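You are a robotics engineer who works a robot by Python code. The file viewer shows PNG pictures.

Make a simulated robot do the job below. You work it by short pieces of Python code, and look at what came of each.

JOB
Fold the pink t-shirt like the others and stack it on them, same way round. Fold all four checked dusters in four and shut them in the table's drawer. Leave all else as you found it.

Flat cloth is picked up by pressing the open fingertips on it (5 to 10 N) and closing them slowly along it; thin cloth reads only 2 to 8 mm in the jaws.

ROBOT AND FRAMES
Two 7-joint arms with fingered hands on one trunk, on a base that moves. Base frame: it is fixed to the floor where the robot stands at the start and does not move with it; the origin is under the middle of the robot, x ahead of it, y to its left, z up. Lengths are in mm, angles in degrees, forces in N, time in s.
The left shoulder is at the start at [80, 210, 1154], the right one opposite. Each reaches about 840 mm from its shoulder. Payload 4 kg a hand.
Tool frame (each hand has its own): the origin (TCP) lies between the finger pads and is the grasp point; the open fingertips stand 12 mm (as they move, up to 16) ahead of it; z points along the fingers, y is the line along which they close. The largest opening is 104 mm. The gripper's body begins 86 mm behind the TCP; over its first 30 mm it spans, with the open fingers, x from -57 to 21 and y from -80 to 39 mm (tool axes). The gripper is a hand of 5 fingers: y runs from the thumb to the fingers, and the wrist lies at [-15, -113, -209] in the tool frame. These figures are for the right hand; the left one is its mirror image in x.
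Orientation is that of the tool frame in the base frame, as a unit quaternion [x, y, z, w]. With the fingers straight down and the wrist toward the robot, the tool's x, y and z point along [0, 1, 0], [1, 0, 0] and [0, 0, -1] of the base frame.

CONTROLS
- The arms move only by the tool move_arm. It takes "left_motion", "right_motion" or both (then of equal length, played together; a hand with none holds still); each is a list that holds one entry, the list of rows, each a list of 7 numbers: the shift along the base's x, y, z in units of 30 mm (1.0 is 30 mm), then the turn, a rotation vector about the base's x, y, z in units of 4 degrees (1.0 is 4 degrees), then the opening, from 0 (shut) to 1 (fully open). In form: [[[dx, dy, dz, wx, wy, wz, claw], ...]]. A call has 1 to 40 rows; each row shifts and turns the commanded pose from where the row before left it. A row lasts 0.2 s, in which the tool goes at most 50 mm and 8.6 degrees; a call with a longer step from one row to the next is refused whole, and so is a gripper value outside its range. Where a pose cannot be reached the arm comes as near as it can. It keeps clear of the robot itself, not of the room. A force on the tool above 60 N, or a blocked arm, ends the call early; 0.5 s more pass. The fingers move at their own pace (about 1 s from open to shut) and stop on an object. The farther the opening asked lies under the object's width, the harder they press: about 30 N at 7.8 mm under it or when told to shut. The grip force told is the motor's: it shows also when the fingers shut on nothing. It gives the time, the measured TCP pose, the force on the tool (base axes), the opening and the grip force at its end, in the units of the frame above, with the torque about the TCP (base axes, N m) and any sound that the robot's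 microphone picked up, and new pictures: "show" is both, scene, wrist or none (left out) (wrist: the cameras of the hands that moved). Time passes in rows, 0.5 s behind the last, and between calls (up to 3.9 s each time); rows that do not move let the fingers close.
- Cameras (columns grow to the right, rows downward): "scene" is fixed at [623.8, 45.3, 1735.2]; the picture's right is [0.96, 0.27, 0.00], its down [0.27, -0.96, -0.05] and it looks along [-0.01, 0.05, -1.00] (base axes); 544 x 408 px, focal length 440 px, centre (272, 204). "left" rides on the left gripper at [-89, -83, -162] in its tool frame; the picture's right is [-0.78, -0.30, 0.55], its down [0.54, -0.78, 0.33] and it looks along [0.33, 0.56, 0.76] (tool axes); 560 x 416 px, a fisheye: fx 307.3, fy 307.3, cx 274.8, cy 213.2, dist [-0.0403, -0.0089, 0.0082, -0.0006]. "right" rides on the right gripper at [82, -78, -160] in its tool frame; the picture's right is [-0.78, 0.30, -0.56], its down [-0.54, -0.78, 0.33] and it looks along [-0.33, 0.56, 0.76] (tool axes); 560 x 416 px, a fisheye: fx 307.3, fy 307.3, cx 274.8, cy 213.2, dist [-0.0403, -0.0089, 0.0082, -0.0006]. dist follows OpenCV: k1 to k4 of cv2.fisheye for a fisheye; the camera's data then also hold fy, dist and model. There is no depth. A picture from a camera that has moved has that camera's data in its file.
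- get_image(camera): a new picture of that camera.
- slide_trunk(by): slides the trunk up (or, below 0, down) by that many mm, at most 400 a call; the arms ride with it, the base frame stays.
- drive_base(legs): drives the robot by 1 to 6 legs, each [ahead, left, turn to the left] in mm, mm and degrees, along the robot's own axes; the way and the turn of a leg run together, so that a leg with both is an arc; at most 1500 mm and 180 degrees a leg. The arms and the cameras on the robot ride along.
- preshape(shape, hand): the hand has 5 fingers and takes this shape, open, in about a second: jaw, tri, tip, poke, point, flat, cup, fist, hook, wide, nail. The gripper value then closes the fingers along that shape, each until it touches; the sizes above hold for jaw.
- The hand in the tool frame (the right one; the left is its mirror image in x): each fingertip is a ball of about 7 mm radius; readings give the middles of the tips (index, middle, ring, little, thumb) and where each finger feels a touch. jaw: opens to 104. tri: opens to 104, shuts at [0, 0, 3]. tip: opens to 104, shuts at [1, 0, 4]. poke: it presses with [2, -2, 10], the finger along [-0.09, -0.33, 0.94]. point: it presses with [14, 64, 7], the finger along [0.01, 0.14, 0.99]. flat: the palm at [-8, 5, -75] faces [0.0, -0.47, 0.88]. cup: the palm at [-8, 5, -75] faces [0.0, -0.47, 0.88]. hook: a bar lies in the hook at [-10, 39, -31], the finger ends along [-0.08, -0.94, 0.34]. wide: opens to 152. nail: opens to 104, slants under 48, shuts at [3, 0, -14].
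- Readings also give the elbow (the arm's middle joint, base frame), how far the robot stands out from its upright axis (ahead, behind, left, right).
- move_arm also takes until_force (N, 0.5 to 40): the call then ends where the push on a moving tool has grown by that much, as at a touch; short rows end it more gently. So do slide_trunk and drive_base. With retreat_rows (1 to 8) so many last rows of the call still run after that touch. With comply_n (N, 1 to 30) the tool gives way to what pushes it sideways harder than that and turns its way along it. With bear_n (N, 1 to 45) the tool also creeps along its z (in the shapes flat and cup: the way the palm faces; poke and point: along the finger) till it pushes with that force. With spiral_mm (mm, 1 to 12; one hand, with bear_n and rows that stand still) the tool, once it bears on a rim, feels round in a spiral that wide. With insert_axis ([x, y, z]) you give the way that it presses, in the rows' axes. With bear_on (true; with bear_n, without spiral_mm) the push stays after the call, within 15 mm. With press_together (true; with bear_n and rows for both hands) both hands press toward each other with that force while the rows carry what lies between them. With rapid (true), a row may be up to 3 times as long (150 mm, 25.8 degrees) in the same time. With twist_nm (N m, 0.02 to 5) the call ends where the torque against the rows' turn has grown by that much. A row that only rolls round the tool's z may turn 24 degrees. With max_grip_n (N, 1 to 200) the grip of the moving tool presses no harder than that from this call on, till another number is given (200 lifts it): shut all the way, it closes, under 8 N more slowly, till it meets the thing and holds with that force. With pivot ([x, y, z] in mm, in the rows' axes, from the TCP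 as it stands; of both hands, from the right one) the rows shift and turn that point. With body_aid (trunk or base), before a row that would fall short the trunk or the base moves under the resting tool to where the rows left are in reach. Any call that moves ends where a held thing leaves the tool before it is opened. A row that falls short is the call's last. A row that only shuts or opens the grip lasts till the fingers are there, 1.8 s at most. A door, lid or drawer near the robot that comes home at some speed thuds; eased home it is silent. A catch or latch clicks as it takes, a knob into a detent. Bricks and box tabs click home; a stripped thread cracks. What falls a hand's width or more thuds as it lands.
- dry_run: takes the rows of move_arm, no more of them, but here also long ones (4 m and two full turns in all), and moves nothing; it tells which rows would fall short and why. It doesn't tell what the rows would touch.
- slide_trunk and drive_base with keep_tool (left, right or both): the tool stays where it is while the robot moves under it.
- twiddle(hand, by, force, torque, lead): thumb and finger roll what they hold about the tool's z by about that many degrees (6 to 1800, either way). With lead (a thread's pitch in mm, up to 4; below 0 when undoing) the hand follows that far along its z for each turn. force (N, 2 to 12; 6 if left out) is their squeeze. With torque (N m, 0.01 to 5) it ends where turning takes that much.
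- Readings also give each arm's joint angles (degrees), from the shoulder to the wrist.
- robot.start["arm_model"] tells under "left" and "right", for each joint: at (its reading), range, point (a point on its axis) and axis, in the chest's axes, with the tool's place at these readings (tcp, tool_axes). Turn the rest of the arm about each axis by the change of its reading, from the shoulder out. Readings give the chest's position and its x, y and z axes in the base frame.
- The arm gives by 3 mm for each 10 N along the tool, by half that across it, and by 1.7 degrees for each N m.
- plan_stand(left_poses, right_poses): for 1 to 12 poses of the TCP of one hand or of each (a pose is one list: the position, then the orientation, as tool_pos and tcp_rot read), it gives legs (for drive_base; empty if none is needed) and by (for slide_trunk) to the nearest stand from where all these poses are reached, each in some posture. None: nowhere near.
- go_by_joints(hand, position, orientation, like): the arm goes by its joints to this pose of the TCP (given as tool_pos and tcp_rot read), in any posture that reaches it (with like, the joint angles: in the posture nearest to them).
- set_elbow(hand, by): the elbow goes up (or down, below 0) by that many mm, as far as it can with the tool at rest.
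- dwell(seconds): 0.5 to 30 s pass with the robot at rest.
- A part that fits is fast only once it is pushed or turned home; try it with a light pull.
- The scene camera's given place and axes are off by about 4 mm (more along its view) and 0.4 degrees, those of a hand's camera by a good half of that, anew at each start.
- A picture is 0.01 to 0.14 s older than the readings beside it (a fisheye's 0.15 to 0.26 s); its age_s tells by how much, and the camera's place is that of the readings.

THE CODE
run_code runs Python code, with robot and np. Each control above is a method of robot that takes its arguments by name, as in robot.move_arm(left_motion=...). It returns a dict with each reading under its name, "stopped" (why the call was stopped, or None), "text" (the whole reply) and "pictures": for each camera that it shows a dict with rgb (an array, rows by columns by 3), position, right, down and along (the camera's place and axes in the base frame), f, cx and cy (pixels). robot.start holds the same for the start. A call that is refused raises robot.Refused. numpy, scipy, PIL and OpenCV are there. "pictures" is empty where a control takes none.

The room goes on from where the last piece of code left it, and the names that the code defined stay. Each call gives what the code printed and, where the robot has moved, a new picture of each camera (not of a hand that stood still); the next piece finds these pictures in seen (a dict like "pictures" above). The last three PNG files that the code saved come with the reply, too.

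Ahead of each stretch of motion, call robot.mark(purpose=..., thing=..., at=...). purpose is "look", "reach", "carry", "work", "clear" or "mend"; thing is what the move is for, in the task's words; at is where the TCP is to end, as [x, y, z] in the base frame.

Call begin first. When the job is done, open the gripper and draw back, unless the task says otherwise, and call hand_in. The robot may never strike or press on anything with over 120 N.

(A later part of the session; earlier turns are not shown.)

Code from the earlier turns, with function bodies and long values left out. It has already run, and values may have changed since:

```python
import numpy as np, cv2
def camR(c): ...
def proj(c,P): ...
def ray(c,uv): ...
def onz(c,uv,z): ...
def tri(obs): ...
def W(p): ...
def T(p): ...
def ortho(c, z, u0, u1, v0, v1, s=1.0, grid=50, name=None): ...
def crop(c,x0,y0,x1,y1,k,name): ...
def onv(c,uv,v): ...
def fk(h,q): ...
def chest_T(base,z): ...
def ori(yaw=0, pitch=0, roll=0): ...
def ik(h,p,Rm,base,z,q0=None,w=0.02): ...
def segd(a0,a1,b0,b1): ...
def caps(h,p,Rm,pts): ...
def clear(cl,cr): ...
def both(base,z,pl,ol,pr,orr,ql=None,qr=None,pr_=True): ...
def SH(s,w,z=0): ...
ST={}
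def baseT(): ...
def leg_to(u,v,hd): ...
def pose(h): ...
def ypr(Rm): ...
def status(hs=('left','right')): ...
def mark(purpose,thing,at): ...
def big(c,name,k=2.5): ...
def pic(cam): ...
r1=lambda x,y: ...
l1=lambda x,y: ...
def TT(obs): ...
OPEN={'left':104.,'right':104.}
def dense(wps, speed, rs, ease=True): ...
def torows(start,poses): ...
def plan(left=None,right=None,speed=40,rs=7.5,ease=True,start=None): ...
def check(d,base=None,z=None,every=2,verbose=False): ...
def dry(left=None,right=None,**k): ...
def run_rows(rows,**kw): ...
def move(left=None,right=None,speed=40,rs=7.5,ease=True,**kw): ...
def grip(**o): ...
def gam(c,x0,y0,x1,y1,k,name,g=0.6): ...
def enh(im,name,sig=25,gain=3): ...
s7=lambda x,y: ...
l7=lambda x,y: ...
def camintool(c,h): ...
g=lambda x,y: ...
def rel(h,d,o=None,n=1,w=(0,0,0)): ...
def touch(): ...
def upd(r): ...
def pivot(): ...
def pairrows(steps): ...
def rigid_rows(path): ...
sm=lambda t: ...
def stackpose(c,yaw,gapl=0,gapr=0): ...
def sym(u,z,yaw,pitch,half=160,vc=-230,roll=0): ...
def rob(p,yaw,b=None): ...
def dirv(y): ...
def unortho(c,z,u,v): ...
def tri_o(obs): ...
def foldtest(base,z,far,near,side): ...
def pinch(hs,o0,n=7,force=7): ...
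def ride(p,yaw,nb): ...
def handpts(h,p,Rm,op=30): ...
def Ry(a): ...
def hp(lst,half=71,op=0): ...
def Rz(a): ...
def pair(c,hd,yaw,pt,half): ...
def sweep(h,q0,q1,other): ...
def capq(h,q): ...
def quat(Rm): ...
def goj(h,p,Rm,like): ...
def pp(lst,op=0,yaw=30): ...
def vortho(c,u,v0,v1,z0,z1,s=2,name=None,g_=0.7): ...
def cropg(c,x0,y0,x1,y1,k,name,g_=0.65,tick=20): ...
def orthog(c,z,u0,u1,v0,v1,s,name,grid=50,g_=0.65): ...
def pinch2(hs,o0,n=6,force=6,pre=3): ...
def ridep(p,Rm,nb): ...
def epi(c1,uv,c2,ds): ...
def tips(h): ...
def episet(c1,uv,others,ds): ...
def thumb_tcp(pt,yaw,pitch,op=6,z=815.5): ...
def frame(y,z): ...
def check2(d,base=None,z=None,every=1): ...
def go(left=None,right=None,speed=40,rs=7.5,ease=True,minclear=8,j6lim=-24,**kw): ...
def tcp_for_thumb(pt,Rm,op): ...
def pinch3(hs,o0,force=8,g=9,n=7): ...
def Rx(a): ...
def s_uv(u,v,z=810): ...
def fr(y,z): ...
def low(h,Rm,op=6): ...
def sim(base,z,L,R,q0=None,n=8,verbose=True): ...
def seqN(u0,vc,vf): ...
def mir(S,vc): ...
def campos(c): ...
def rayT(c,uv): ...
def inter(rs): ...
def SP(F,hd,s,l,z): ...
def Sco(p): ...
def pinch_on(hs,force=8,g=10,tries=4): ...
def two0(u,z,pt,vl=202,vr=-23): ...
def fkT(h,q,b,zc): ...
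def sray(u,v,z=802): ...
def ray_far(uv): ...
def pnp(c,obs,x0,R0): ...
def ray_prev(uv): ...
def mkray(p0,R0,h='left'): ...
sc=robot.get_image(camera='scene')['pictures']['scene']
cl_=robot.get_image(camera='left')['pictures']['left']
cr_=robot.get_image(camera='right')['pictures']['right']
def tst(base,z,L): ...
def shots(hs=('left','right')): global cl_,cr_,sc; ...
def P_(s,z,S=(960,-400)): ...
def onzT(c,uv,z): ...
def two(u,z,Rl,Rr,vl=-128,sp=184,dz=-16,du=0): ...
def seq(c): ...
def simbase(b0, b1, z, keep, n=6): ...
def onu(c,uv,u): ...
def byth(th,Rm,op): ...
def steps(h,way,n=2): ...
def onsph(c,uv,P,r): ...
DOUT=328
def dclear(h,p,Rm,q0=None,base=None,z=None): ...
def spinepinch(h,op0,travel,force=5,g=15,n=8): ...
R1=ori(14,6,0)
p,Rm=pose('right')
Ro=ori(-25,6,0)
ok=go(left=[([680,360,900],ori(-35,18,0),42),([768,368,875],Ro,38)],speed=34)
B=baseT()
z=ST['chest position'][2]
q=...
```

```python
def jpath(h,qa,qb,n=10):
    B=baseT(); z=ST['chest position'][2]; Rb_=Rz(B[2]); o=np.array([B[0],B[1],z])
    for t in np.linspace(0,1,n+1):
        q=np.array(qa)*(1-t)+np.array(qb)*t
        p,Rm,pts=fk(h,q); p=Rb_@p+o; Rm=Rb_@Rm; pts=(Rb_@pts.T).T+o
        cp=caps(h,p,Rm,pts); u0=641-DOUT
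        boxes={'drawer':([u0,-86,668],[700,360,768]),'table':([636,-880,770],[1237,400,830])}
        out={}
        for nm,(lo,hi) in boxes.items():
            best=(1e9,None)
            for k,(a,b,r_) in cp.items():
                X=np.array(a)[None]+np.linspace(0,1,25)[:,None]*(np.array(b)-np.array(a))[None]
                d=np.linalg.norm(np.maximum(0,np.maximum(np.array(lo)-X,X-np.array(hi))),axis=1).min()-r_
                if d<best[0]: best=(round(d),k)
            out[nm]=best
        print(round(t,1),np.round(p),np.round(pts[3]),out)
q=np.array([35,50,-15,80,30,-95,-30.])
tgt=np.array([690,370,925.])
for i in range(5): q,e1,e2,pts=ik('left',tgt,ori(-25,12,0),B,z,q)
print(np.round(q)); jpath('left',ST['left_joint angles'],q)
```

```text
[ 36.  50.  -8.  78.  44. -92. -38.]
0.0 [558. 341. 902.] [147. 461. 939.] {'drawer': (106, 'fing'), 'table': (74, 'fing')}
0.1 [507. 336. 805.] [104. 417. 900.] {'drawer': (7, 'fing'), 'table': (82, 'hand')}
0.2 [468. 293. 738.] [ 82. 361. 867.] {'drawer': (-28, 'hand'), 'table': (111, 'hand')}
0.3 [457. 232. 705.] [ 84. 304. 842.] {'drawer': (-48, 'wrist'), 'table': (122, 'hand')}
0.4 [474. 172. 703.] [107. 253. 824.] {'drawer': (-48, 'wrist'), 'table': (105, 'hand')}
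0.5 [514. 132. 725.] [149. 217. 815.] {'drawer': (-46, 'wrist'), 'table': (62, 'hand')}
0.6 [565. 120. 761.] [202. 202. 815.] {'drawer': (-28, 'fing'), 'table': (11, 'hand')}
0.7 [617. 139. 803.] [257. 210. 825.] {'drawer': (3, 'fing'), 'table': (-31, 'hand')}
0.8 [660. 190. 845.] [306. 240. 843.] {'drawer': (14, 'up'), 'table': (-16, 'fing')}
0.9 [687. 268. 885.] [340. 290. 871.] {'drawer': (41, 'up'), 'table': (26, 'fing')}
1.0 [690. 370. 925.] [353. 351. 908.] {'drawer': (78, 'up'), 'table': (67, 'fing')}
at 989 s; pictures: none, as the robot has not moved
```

```python
B0=baseT(); z=ST['chest position'][2]
Rrd=ori(88,6,0)
for B1 in [(285,90,0),(300,110,0),(300,60,0)]:
    d=np.array([B1[0]-B0[0],B1[1]-B0[1],0])
    Lr=(np.array([765,368,880.])-d,Ro); Rr2=(np.array([905,-85,885.])-d,Rrd)
    print(B1); q=sim(B0,z,[pose('left'),Lr],[pose('right'),Rr2])
    q=sim(B1,z,[([765,368,880],Ro),([792,356,812],Ro),([780,350,930],ori(-30,35,0))],[([905,-85,885],Rrd),([912,-45,812],Rrd),([890,-30,940],ori(80,35,0))],q0=q)
    print(dclear('left',[792,356,812],Ro,q['left'],B1,z)[0],dclear('right',[912,-45,812],Rrd,q['right'],B1,z)[0])
```

```text
(285, 90, 0)
0 clr 287 ('up', 'cam') err [0, 0] top 0 um 607 [[-89, -55, 107, 90, 112, -68, -63], [-9, 24, 2, 121, 18, -103, -16]]
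1 clr 296 ('up', 'up') err [0, 0] top 0 um 786 [[-102, -66, 99, 107, 70, -62, -1], [10, 69, 2, 34, 43, -106, -87]]
0 clr 296 ('up', 'up') err [0, 0] top 1133 um 967 [[-101, -65, 100, 108, 70, -63, -2], [10, 70, 2, 33, 43, -106, -87]]
1 clr 296 ('up', 'up') err [0, 0] top 1124 um 974 [[-105, -58, 93, 100, 62, -55, -4], [6, 66, 1, 27, 42, -95, -91]]
2 clr 296 ('up', 'up') err [0, 0] top 1084 um 969 [[-87, -50, 100, 111, 84, -44, -30], [6, 58, 17, 51, 60, -105, -76]]
{'front': (198, 'up'), 'Lwall': (83, 'fing'), 'Rwall': (410, 'cam'), 'table': (-15, 'fing')} {'front': (261, 'up'), 'Lwall': (410, 'hand'), 'Rwall': (166, 'up'), 'table': (-15, 'fing')}
(300, 110, 0)
0 clr 287 ('up', 'cam') err [0, 0] top 0 um 607 [[-89, -55, 107, 90, 112, -68, -63], [-9, 24, 2, 121, 18, -103, -16]]
1 clr 296 ('up', 'up') err [0, 0] top 0 um 771 [[-101, -66, 97, 112, 67, -62, 4], [13, 67, 2, 40, 43, -110, -87]]
0 clr 296 ('up', 'up') err [0, 0] top 1133 um 967 [[-100, -65, 98, 113, 67, -63, 3], [12, 67, 2, 39, 43, -109, -87]]
1 clr 296 ('up', 'up') err [0, 0] top 1124 um 974 [[-104, -58, 90, 105, 58, -55, 1], [8, 62, 1, 34, 42, -99, -90]]
2 clr 296 ('up', 'up') err [0, 0] top 1084 um 969 [[-85, -51, 95, 116, 80, -41, -24], [8, 56, 18, 54, 61, -108, -76]]
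{'front': (213, 'up'), 'Lwall': (83, 'fing'), 'Rwall': (410, 'cam'), 'table': (-15, 'fing')} {'front': (257, 'up'), 'Lwall': (410, 'hand'), 'Rwall': (146, 'up'), 'table': (-15, 'fing')}
(300, 60, 0)
0 clr 287 ('up', 'cam') err [0, 0] top 0 um 607 [[-89, -55, 107, 90, 112, -68, -63], [-9, 24, 2, 121, 18, -103, -16]]
1 clr 296 ('up', 'up') err [0, 0] top 0 um 771 [[-96, -66, 99, 107, 75, -63, -8], [7, 64, 2, 44, 44, -107, -81]]
0 clr 296 ('up', 'up') err [0, 0] top 1133 um 967 [[-95, -65, 100, 107, 74, -63, -8], [7, 65, 1, 43, 44, -107, -82]]
1 clr 296 ('up', 'up') err [0, 0] top 1124 um 974 [[-99, -58, 93, 100, 66, -56, -11], [3, 60, 1, 37, 43, -96, -86]]
2 clr 296 ('up', 'up') err [0, 0] top 1084 um 969 [[-83, -48, 102, 110, 90, -49, -37], [2, 54, 17, 58, 61, -103, -72]]
{'front': (178, 'up'), 'Lwall': (83, 'fing'), 'Rwall': (410, 'cam'), 'table': (-15, 'fing')} {'front': (261, 'up'), 'Lwall': (410, 'hand'), 'Rwall': (150, 'up'), 'table': (-15, 'fing')}
at 989 s; pictures: none, as the robot has not moved
```

```python
mark('reach','orange and red dusters: spines',[765,368,885])
upd(robot.slide_trunk(by=45)); status()
B0=baseT(); B1=(300,110,0)
Lp_=ridep([762,368,882],Ro,B1); Rp2=ridep([903,-85,885],Rrd,B1); print(Lp_[0],Rp2[0])
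ok=go(left=[(Lp_[0],Lp_[1],38)],right=[(Rp2[0],Rp2[1],38)],speed=30)
if ok:
    r=upd(robot.drive_base(legs=[leg_to(*B1)])); print(r['stopped'])
status(); shots()
```

```text
t 990.3 stopped None base [103.5   9.3   0.6] chest z 1158.9
  left [564.9 340.2 944. ] ypr [-47.4  30.1  -0.5] w 49.1 g 0.1 F [ 3.  -1.5  0.6] q [-88 -55 106  92 112 -69 -62] elb [153.  460.3 983. ]
  right [545.  -70.6 942.7] ypr [35.2  8.1 -0.2] w 30.2 g 0.0 F [-1.8  3.3 -3. ] q [ -10   23    2  123   18 -104  -16] elb [ 284.8 -182.8  875. ]
[562.8 272.1 882. ] [ 708.5 -179.4  885. ]
rows 9 clear (296, ('up', 'up'), 0) j6max {'left': -55, 'right': -103} err 0 shelf top 0 umax 772 vmin -366 zlow 901 {'left': [-97, -60, 91, 111, 62, -59, 0], 'right': [12, 63, 2, 38, 42, -105, -91]}
  >> left joints allow a turn about the tool's z of: [40.0, -40.0] | right joints allow a turn about the tool's z of: [220.0, -30.0] | stops so far: 1
None
t 994.9 stopped None base [301.8 103.1  -0.3] chest z 1159.5
  left [760.  365.1 882.8] ypr [-25.7   6.2  -0.1] w 37.2 g 0.1 F [ 1.4 -1.1  0.1] q [-96 -53  95 113  60 -64  -4] elb [384.7 557.1 979. ]
  right [901.  -87.7 885.7] ypr [87.9  6.2 -0. ] w 37.2 g 0.1 F [-0.6  0.7 -1.4] q [  12   61    1   42   44 -107  -89] elb [ 627.9 -157.5  998. ]
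at 995 s; pictures: scene, right, left, s.png, l.png, r.png
```

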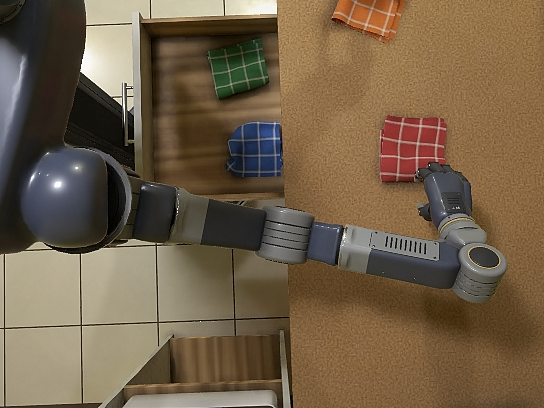

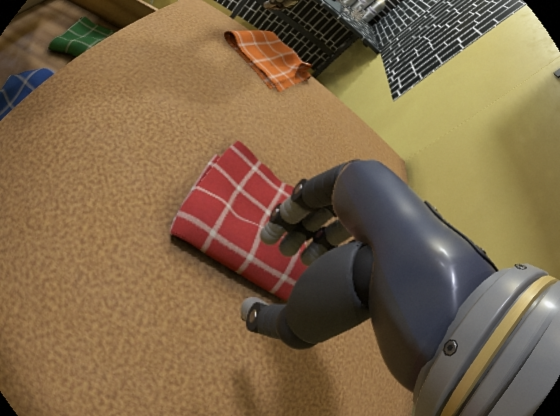

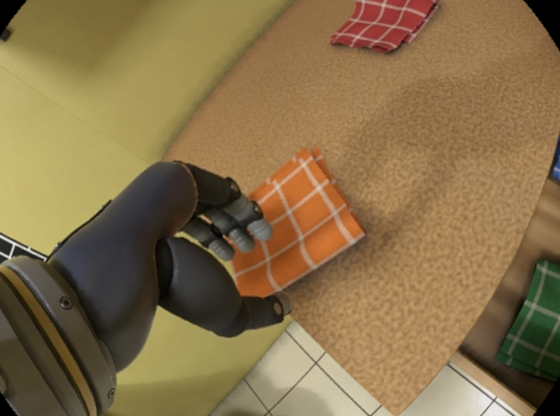

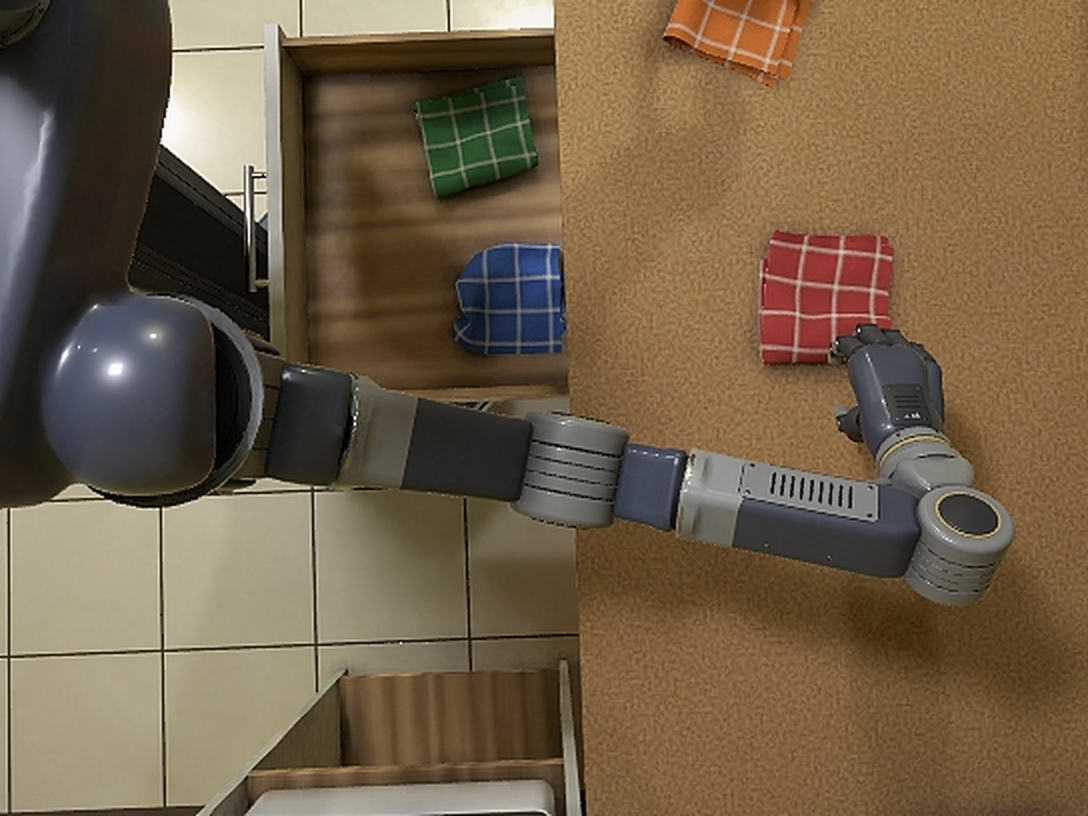

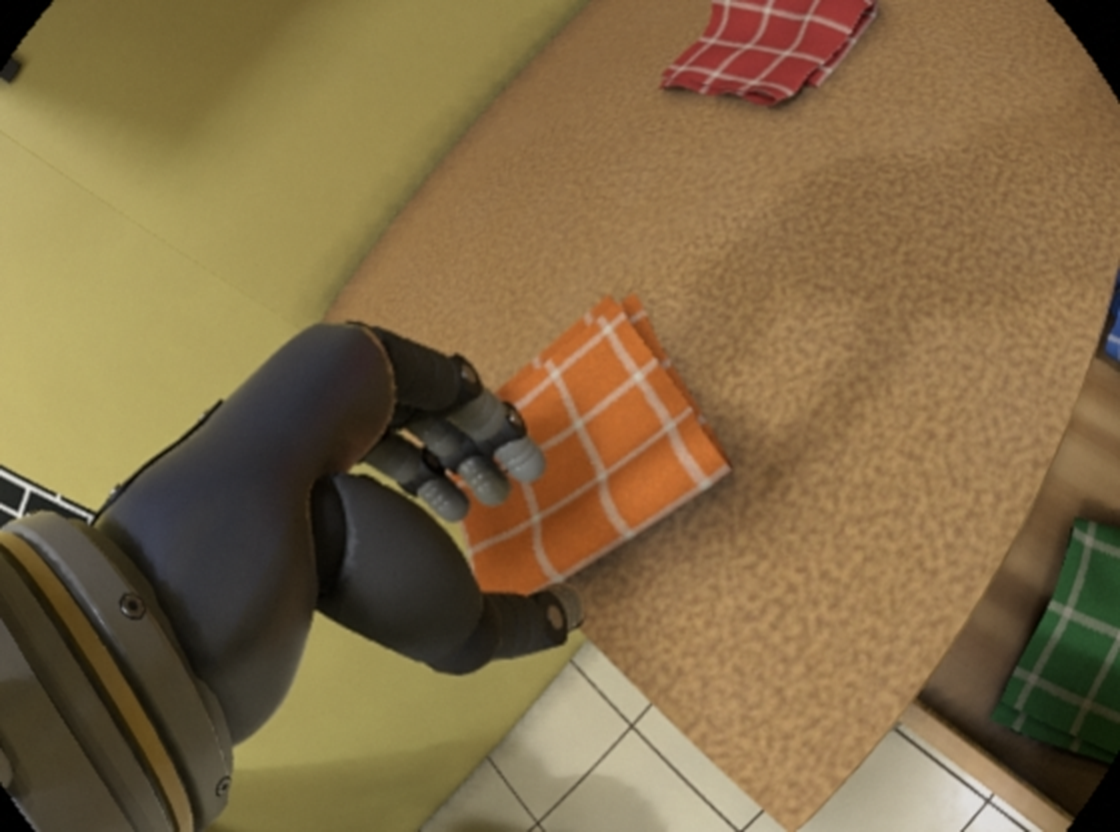

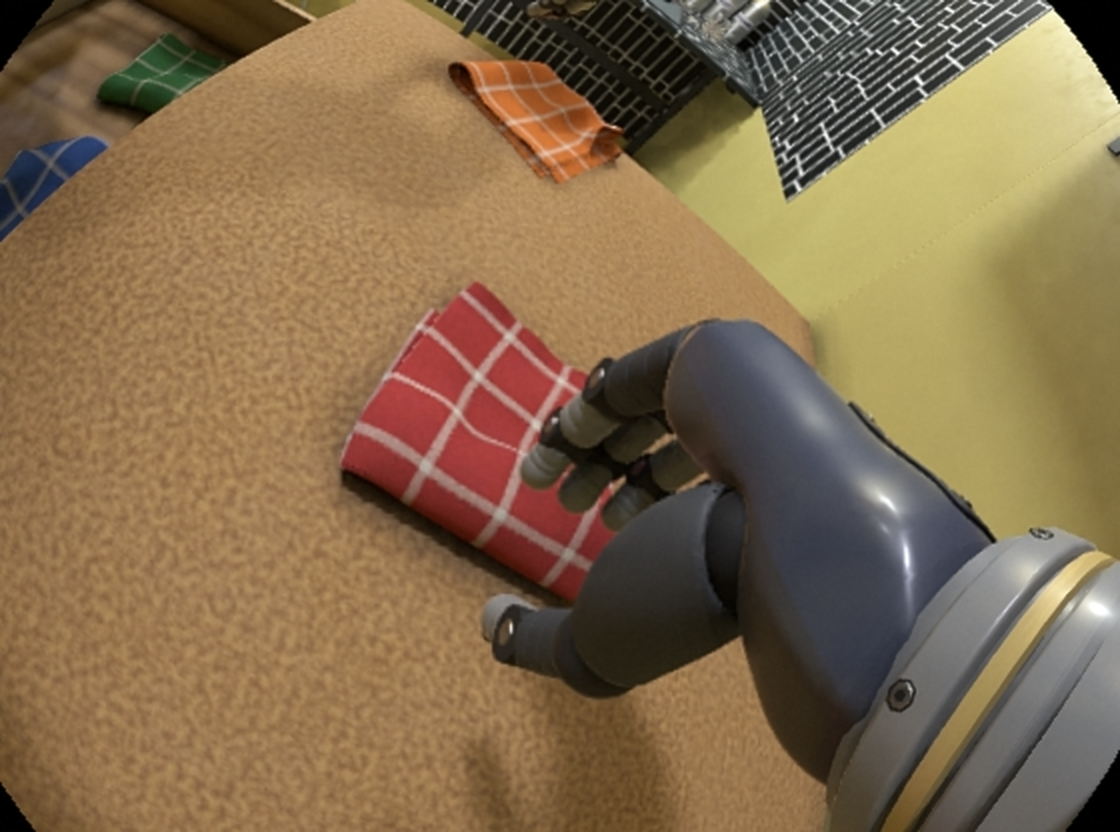

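```python
orthog(cl_,807,720,960,220,460,4,'a.png',grid=20)
orthog(cr_,807,810,1010,-100,120,4,'b.png',grid=20)
cropg(cl_,320,0,450,62,8,'c.png',g_=0.6)
```

```text
at 995 s; pictures: a.png, b.png, c.png
```

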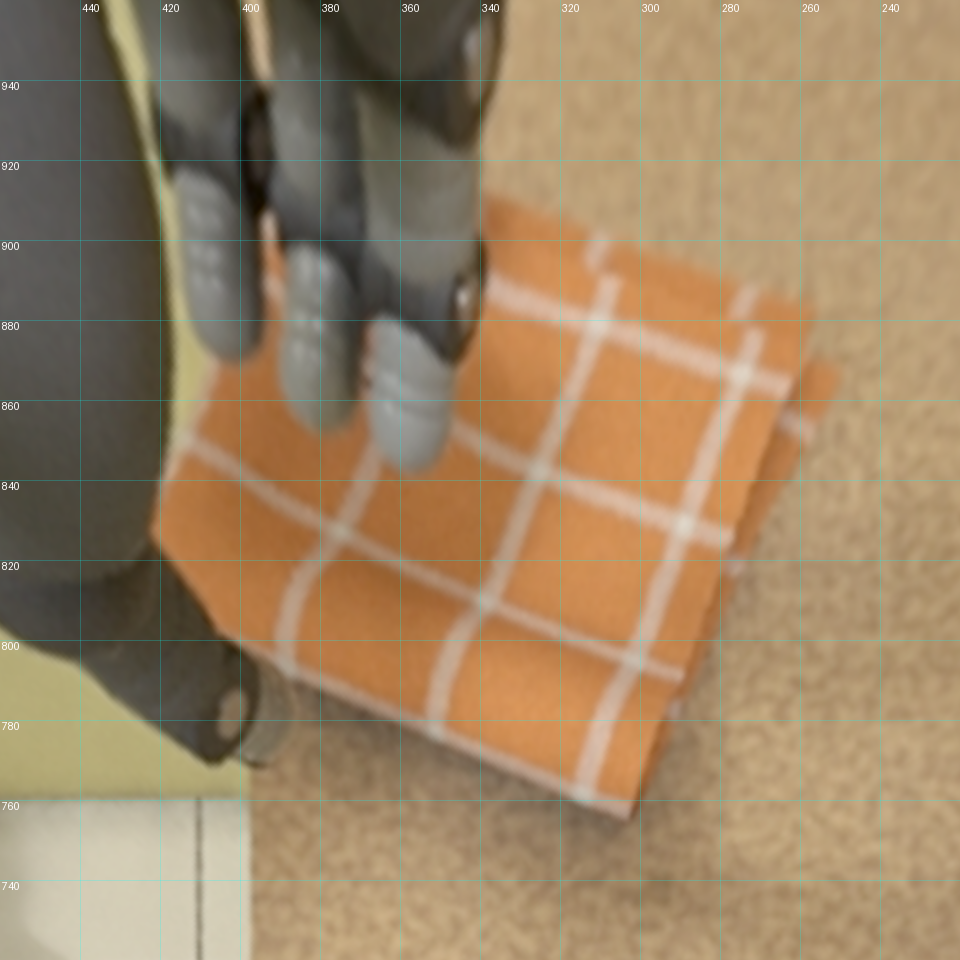

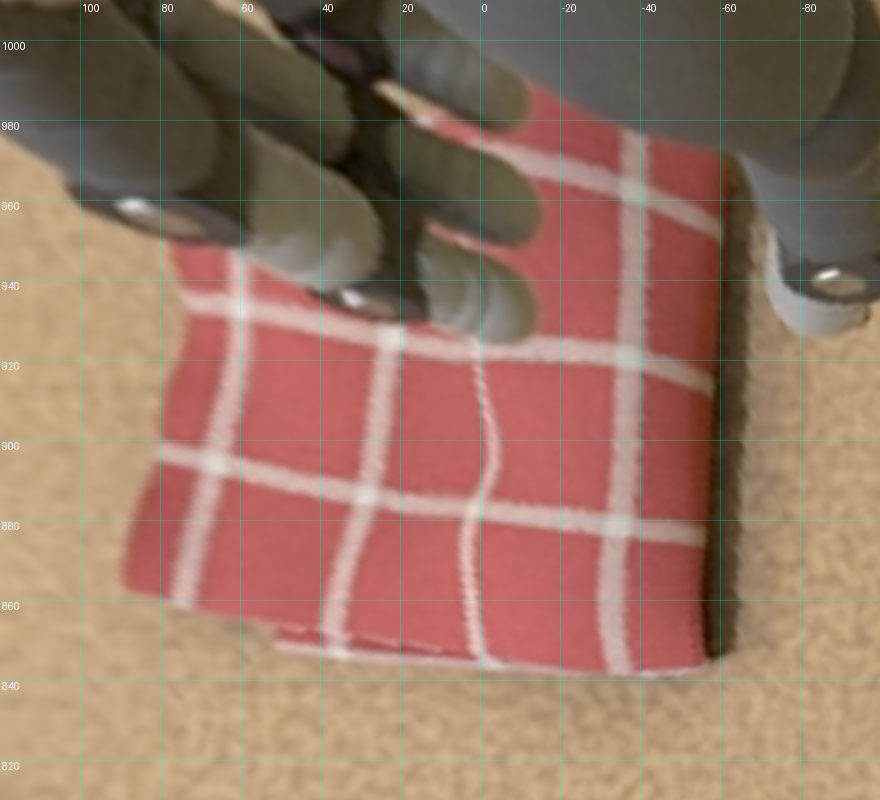

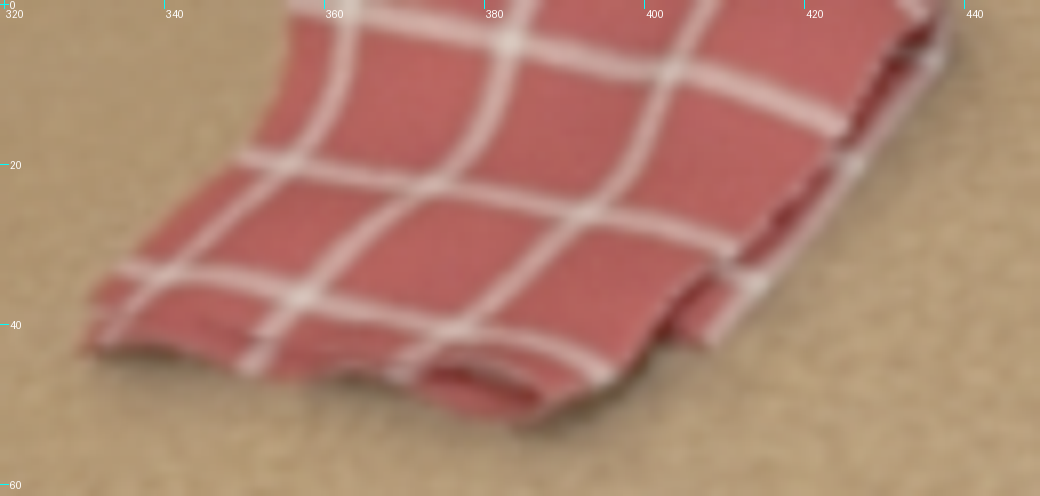

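```python
Ro=ori(-23.5,6.5,0); Rrd=ori(88,6,0)
to=byth([767,364,809.5],Ro,37)[0]; tr=byth([909,-71,809.5],Rrd,44)[0]; print(to,tr)
mark('reach','orange and red dusters: spines',to)
ok=go(left=[(to+[-1,0,32],Ro,37)],right=[(tr+[0,-2,34],Rrd,44)],speed=16)
if ok: ok=go(left=[(to+[0,0,1],Ro,37)],right=[(tr+[0,0,1],Rrd,44)],speed=8)
status()
for h in ('left','right'):
    p,Rm=pose(h); print([np.round(p+Rm@np.array(t)) for t in ST[h+'_fingertips']])
shots([]); cropg(cl_,200,150,400,350,4,'a.png',g_=0.55); cropg(cr_,135,130,345,345,4,'b.png',g_=0.55)
```

```text
[790.4 353.8 815.4] [910.  -42.  815.6]
rows 5 clear (296, ('up', 'up'), 0) j6max {'left': -59, 'right': -98} err 0 shelf top 1128 umax 972 vmin -270 zlow 863 {'left': [-101, -50, 93, 105, 53, -59, -3], 'right': [7, 60, 0, 36, 43, -98, -90]}
  >> left joints allow a turn about the tool's z of: [30.0, -30.0] | right joints allow a turn about the tool's z of: [210.0, -20.0] | stops so far: 1
rows 6 clear (296, ('up', 'up'), 0) j6max {'left': -55, 'right': -94} err 0 shelf top 1094 umax 972 vmin -232 zlow 832 {'left': [-99, -47, 90, 102, 51, -55, -6], 'right': [7, 59, 0, 32, 43, -94, -93]}
  >> left joints allow a turn about the tool's z of: [30.0, -40.0] | right joints allow a turn about the tool's z of: [200.0, -20.0] | stops so far: 1
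t 997.9 stopped None base [301.8 103.1  -0.3] chest z 1159.5
  left [790.1 353.7 816.7] ypr [-23.5   6.7   0. ] w 37.0 g 0.0 F [ 1.6 -1.7 -0.8] q [-99 -46  89 104  50 -55  -5] elb [395.4 534.7 953. ]
  right [909.2 -41.9 816.9] ypr [88.3  5.6  0.3] w 44.1 g 0.1 F [-1.7  1.5 -1.1] q [  8  58   0  34  42 -96 -93] elb [ 622.3 -135.7  984. ]
[array([812., 338., 816.]), array([818., 354., 816.]), array([825., 368., 819.]), array([831., 382., 832.]), array([766., 364., 810.])]
[array([904., -12., 816.]), array([921., -13., 815.]), array([939., -14., 819.]), array([953., -13., 832.]), array([908., -71., 811.])]
at 998 s; pictures: scene, right, left, s.png, a.png, b.png
```

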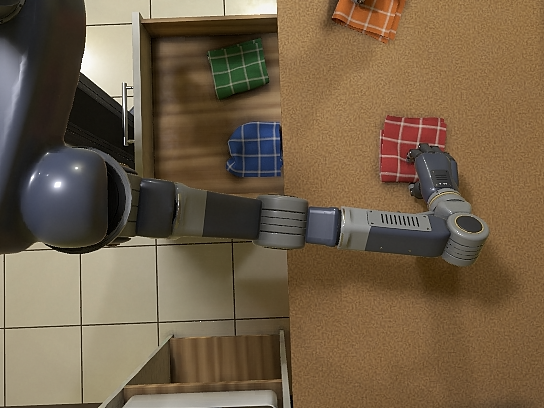

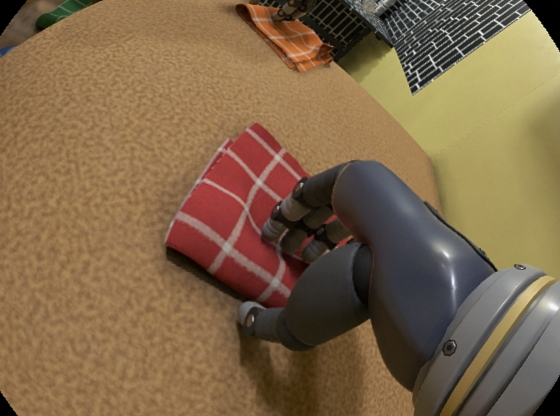

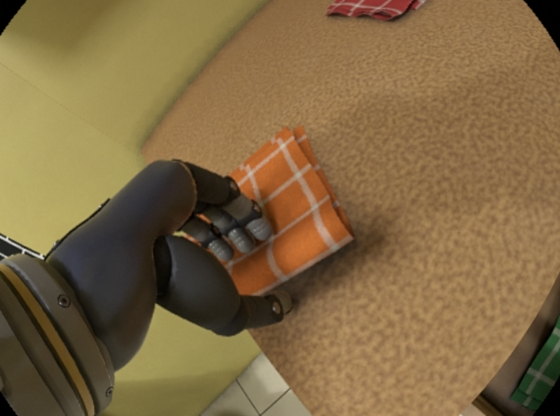

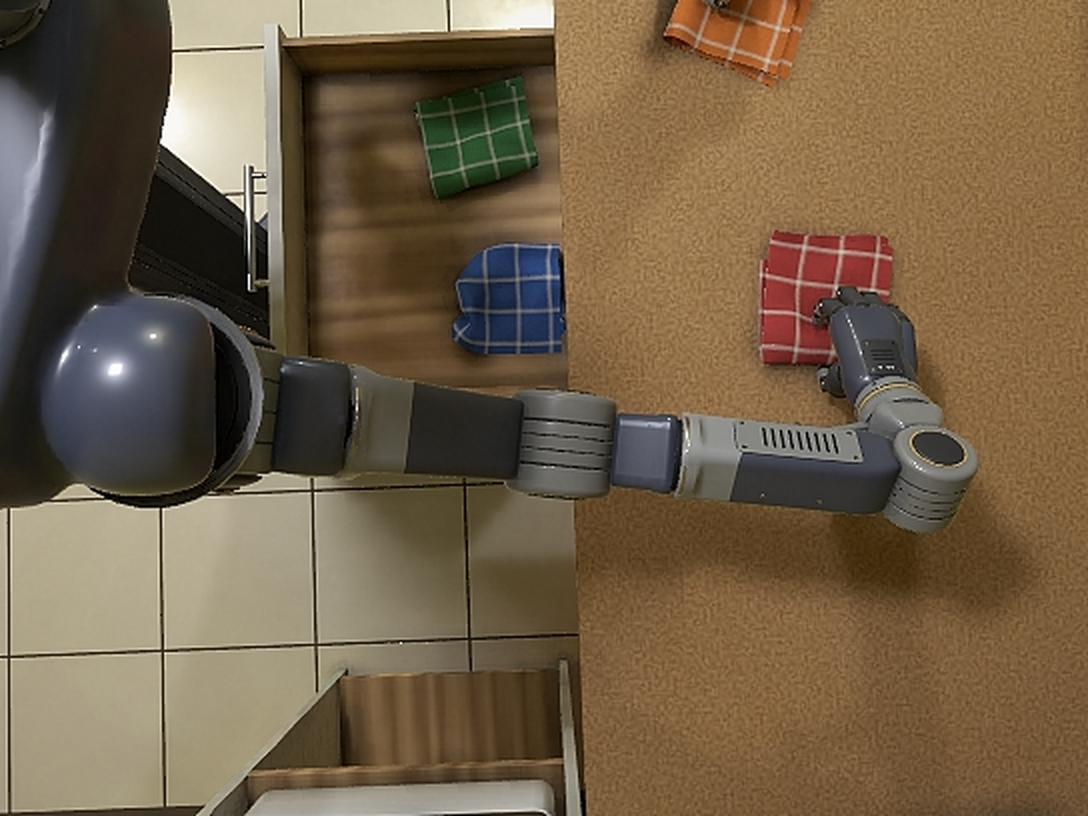

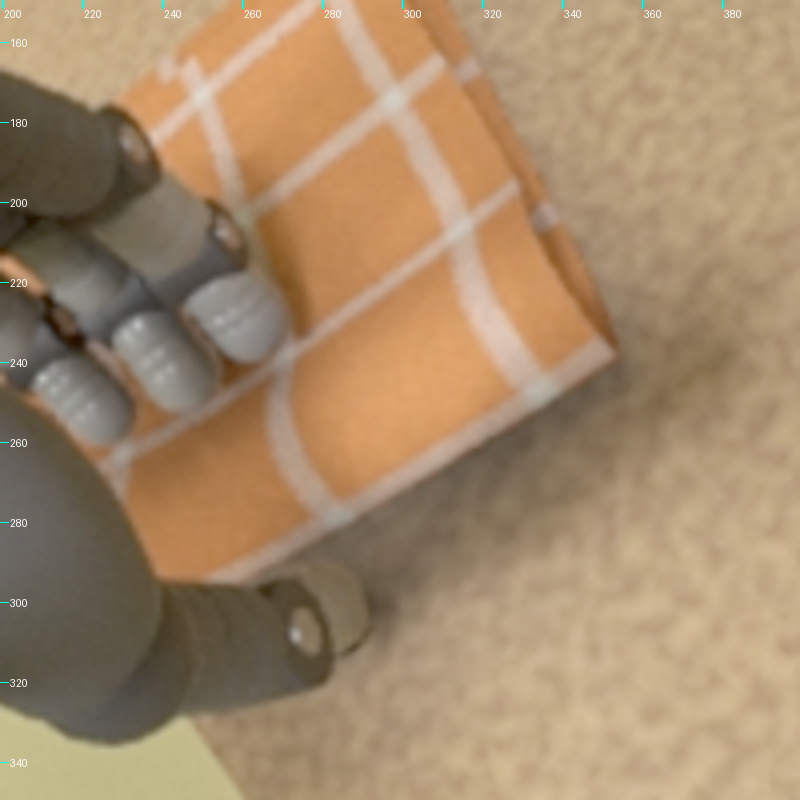

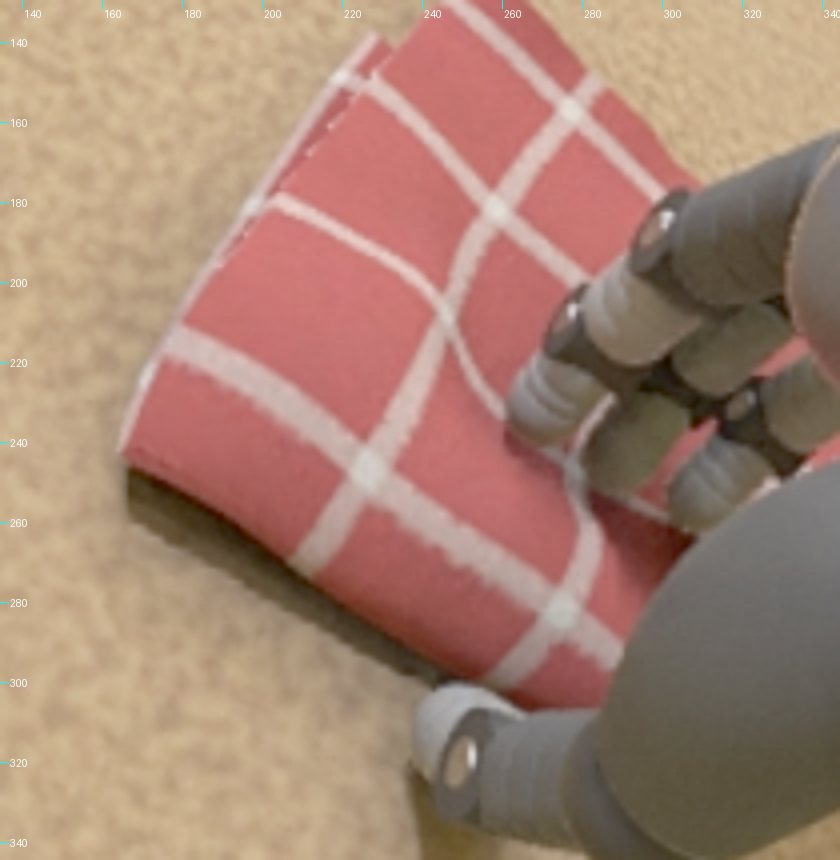

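```python
def sprows(h,op0,travel,n=9):
    Rm=pose(h)[1]; y=Rm[:,1].copy(); y[2]=0; y/=np.linalg.norm(y)
    rows=rel(h,[0,0,0],op0,4)
    for i in range(n): rows+=rel(h,y*travel/n,op0*(1-(i+1)/n))
    return rows+rel(h,[0,0,0],0,4)
upd(robot.move_arm(left_motion=[sprows('left',37,15)],right_motion=[sprows('right',44,-5)],bear_n=5,max_grip_n=15)); OPEN['left']=OPEN['right']=0
status(); print(ST['left_fingertips'],ST['right_fingertips'])
shots([]); cropg(cl_,180,110,400,350,4,'a.png',g_=0.55); cropg(cr_,135,110,345,345,4,'b.png',g_=0.55); orthog(sc,805,720,1020,-100,350,2.5,'c.png',grid=50)
```

```text
t 1001.8 stopped None base [301.7 103.   -0.3] chest z 1159.5
  left [804.  346.7 811.3] ypr [-23.6   6.8   0. ] w 7.8 g 15.2 F [-1.4 -1.5  6. ] q [-103  -46   91  100   50  -54   -4] elb [411.2 531.7 953. ]
  right [910.4 -44.5 813.2] ypr [88.3  6.2 -0.1] w 7.6 g 14.8 F [-1.2  4.7  5.8] q [  8  59   0  32  43 -95 -94] elb [ 622.6 -137.9  986. ]
[[-5.8, 11.3, 5.4], [11.4, 10.2, 3.8], [28.4, 7.5, -0.6], [41.6, 9.2, -11.4], [-2.0, -4.5, 0.9]] [[6.8, 12.5, 3.3], [-11.2, 9.6, 2.0], [-28.5, 5.9, 1.2], [-42.9, 8.6, -12.0], [2.0, -1.2, -1.2]]
at 1002 s; pictures: scene, right, left, a.png, b.png, c.png
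```

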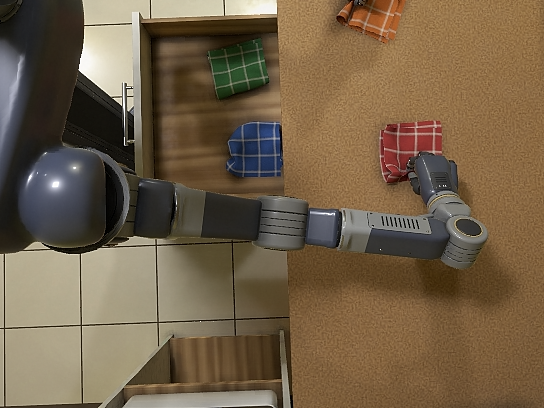

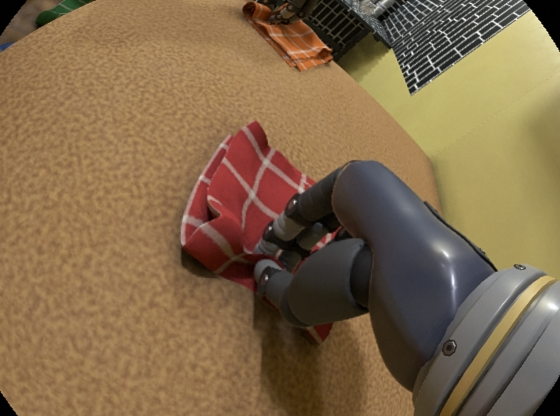

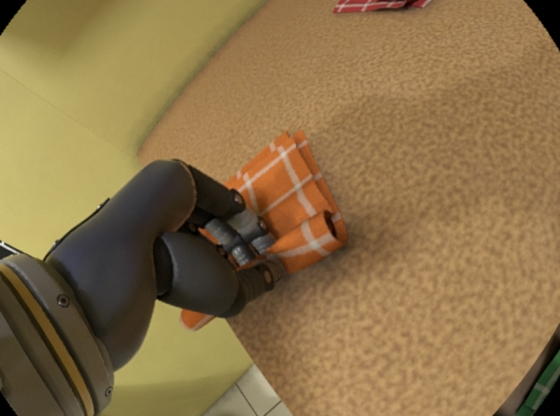

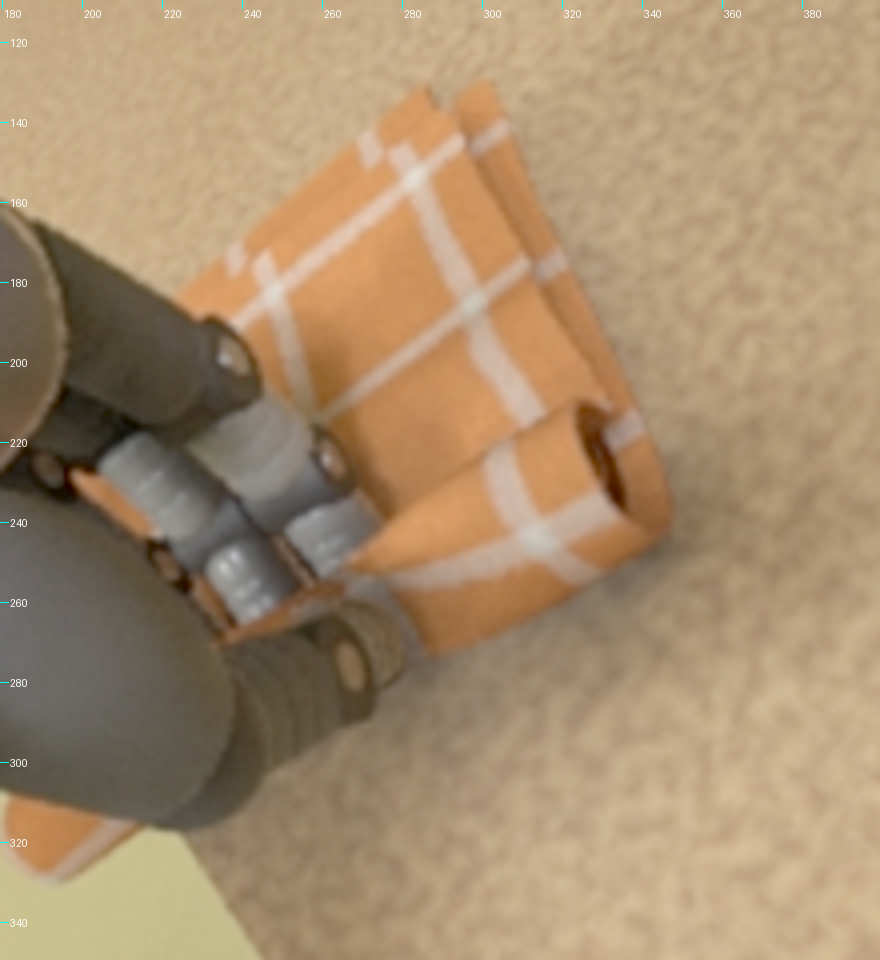

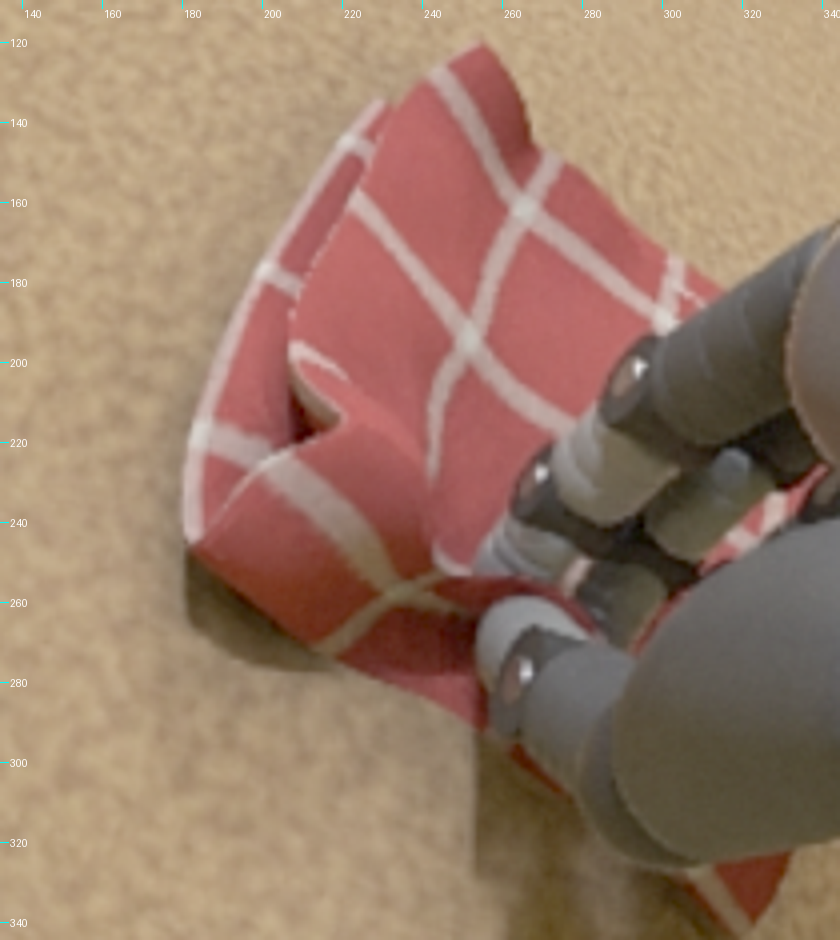

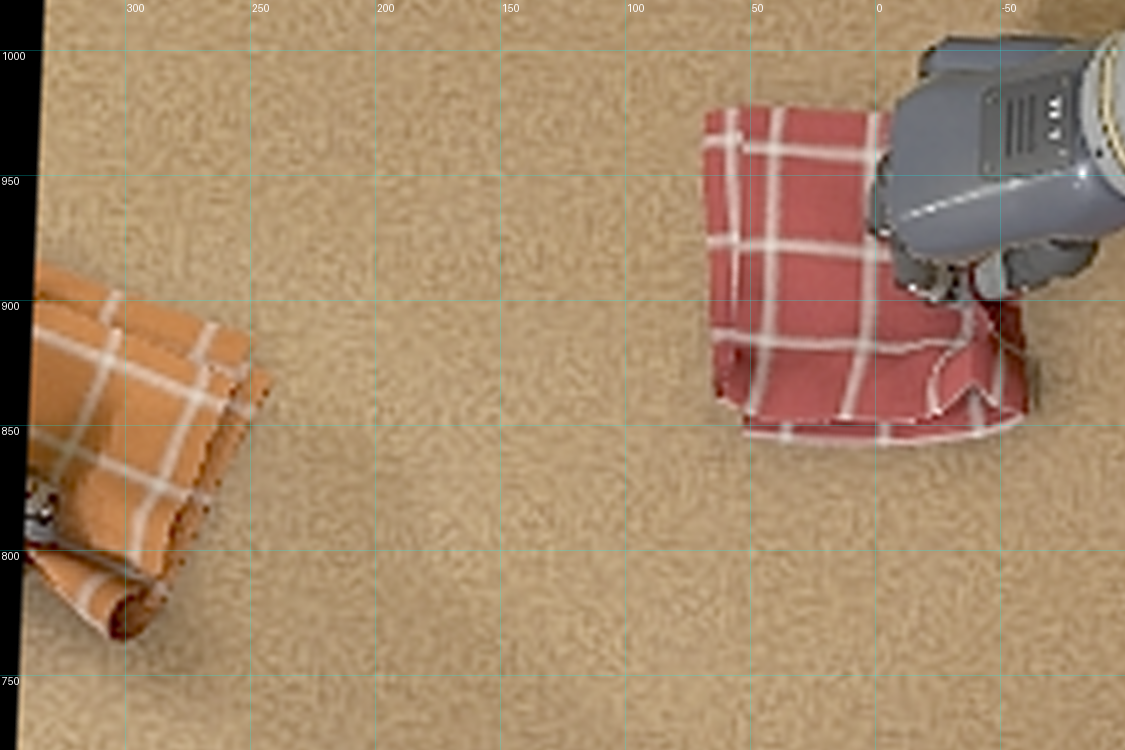

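```python
mark('carry','orange and red dusters',[800,330,955])
ok=go(left=[([806,346,840],ori(-24,12,0),0),([815,335,900],ori(-30,27,0),0),([795,320,955],ori(-40,36,0),0)],
      right=[([910,-42,842],ori(88,12,0),0),([900,-20,902],ori(86,26,0),0),([865,-5,957],ori(80,35,0),0)],speed=15,rs=5)
status(); shots()
```

```text
rows 12 clear (284, ('fing', 'fing'), 11) j6max {'left': -43, 'right': -95} err 0 shelf top 1099 umax 973 vmin -269 zlow 835 {'left': [-91, -45, 99, 108, 91, -48, -42], 'right': [4, 47, 17, 64, 63, -106, -74]}
  >> left joints allow a turn about the tool's z of: [50.0, -70.0] | right joints allow a turn about the tool's z of: [260.0, -100.0] | stops so far: 1
t 1004.8 stopped None base [301.7 103.   -0.3] chest z 1159.5
  left [796.1 320.4 952. ] ypr [-39.8  35.9  -0.2] w 4.9 g 14.6 F [ 2.5 -1.6 -0.2] q [-91 -46  97 109  91 -46 -41] elb [364.1 532.2 951. ]
  right [864.9  -6.  954. ] ypr [79.4 34.6  0.5] w 3.1 g 14.5 F [ 0.4  4.7 -1.8] q [   4   47   18   65   62 -106  -73] elb [ 585.4 -113.4  941. ]
at 1005 s; pictures: scene, right, left, s.png, l.png, r.png
```

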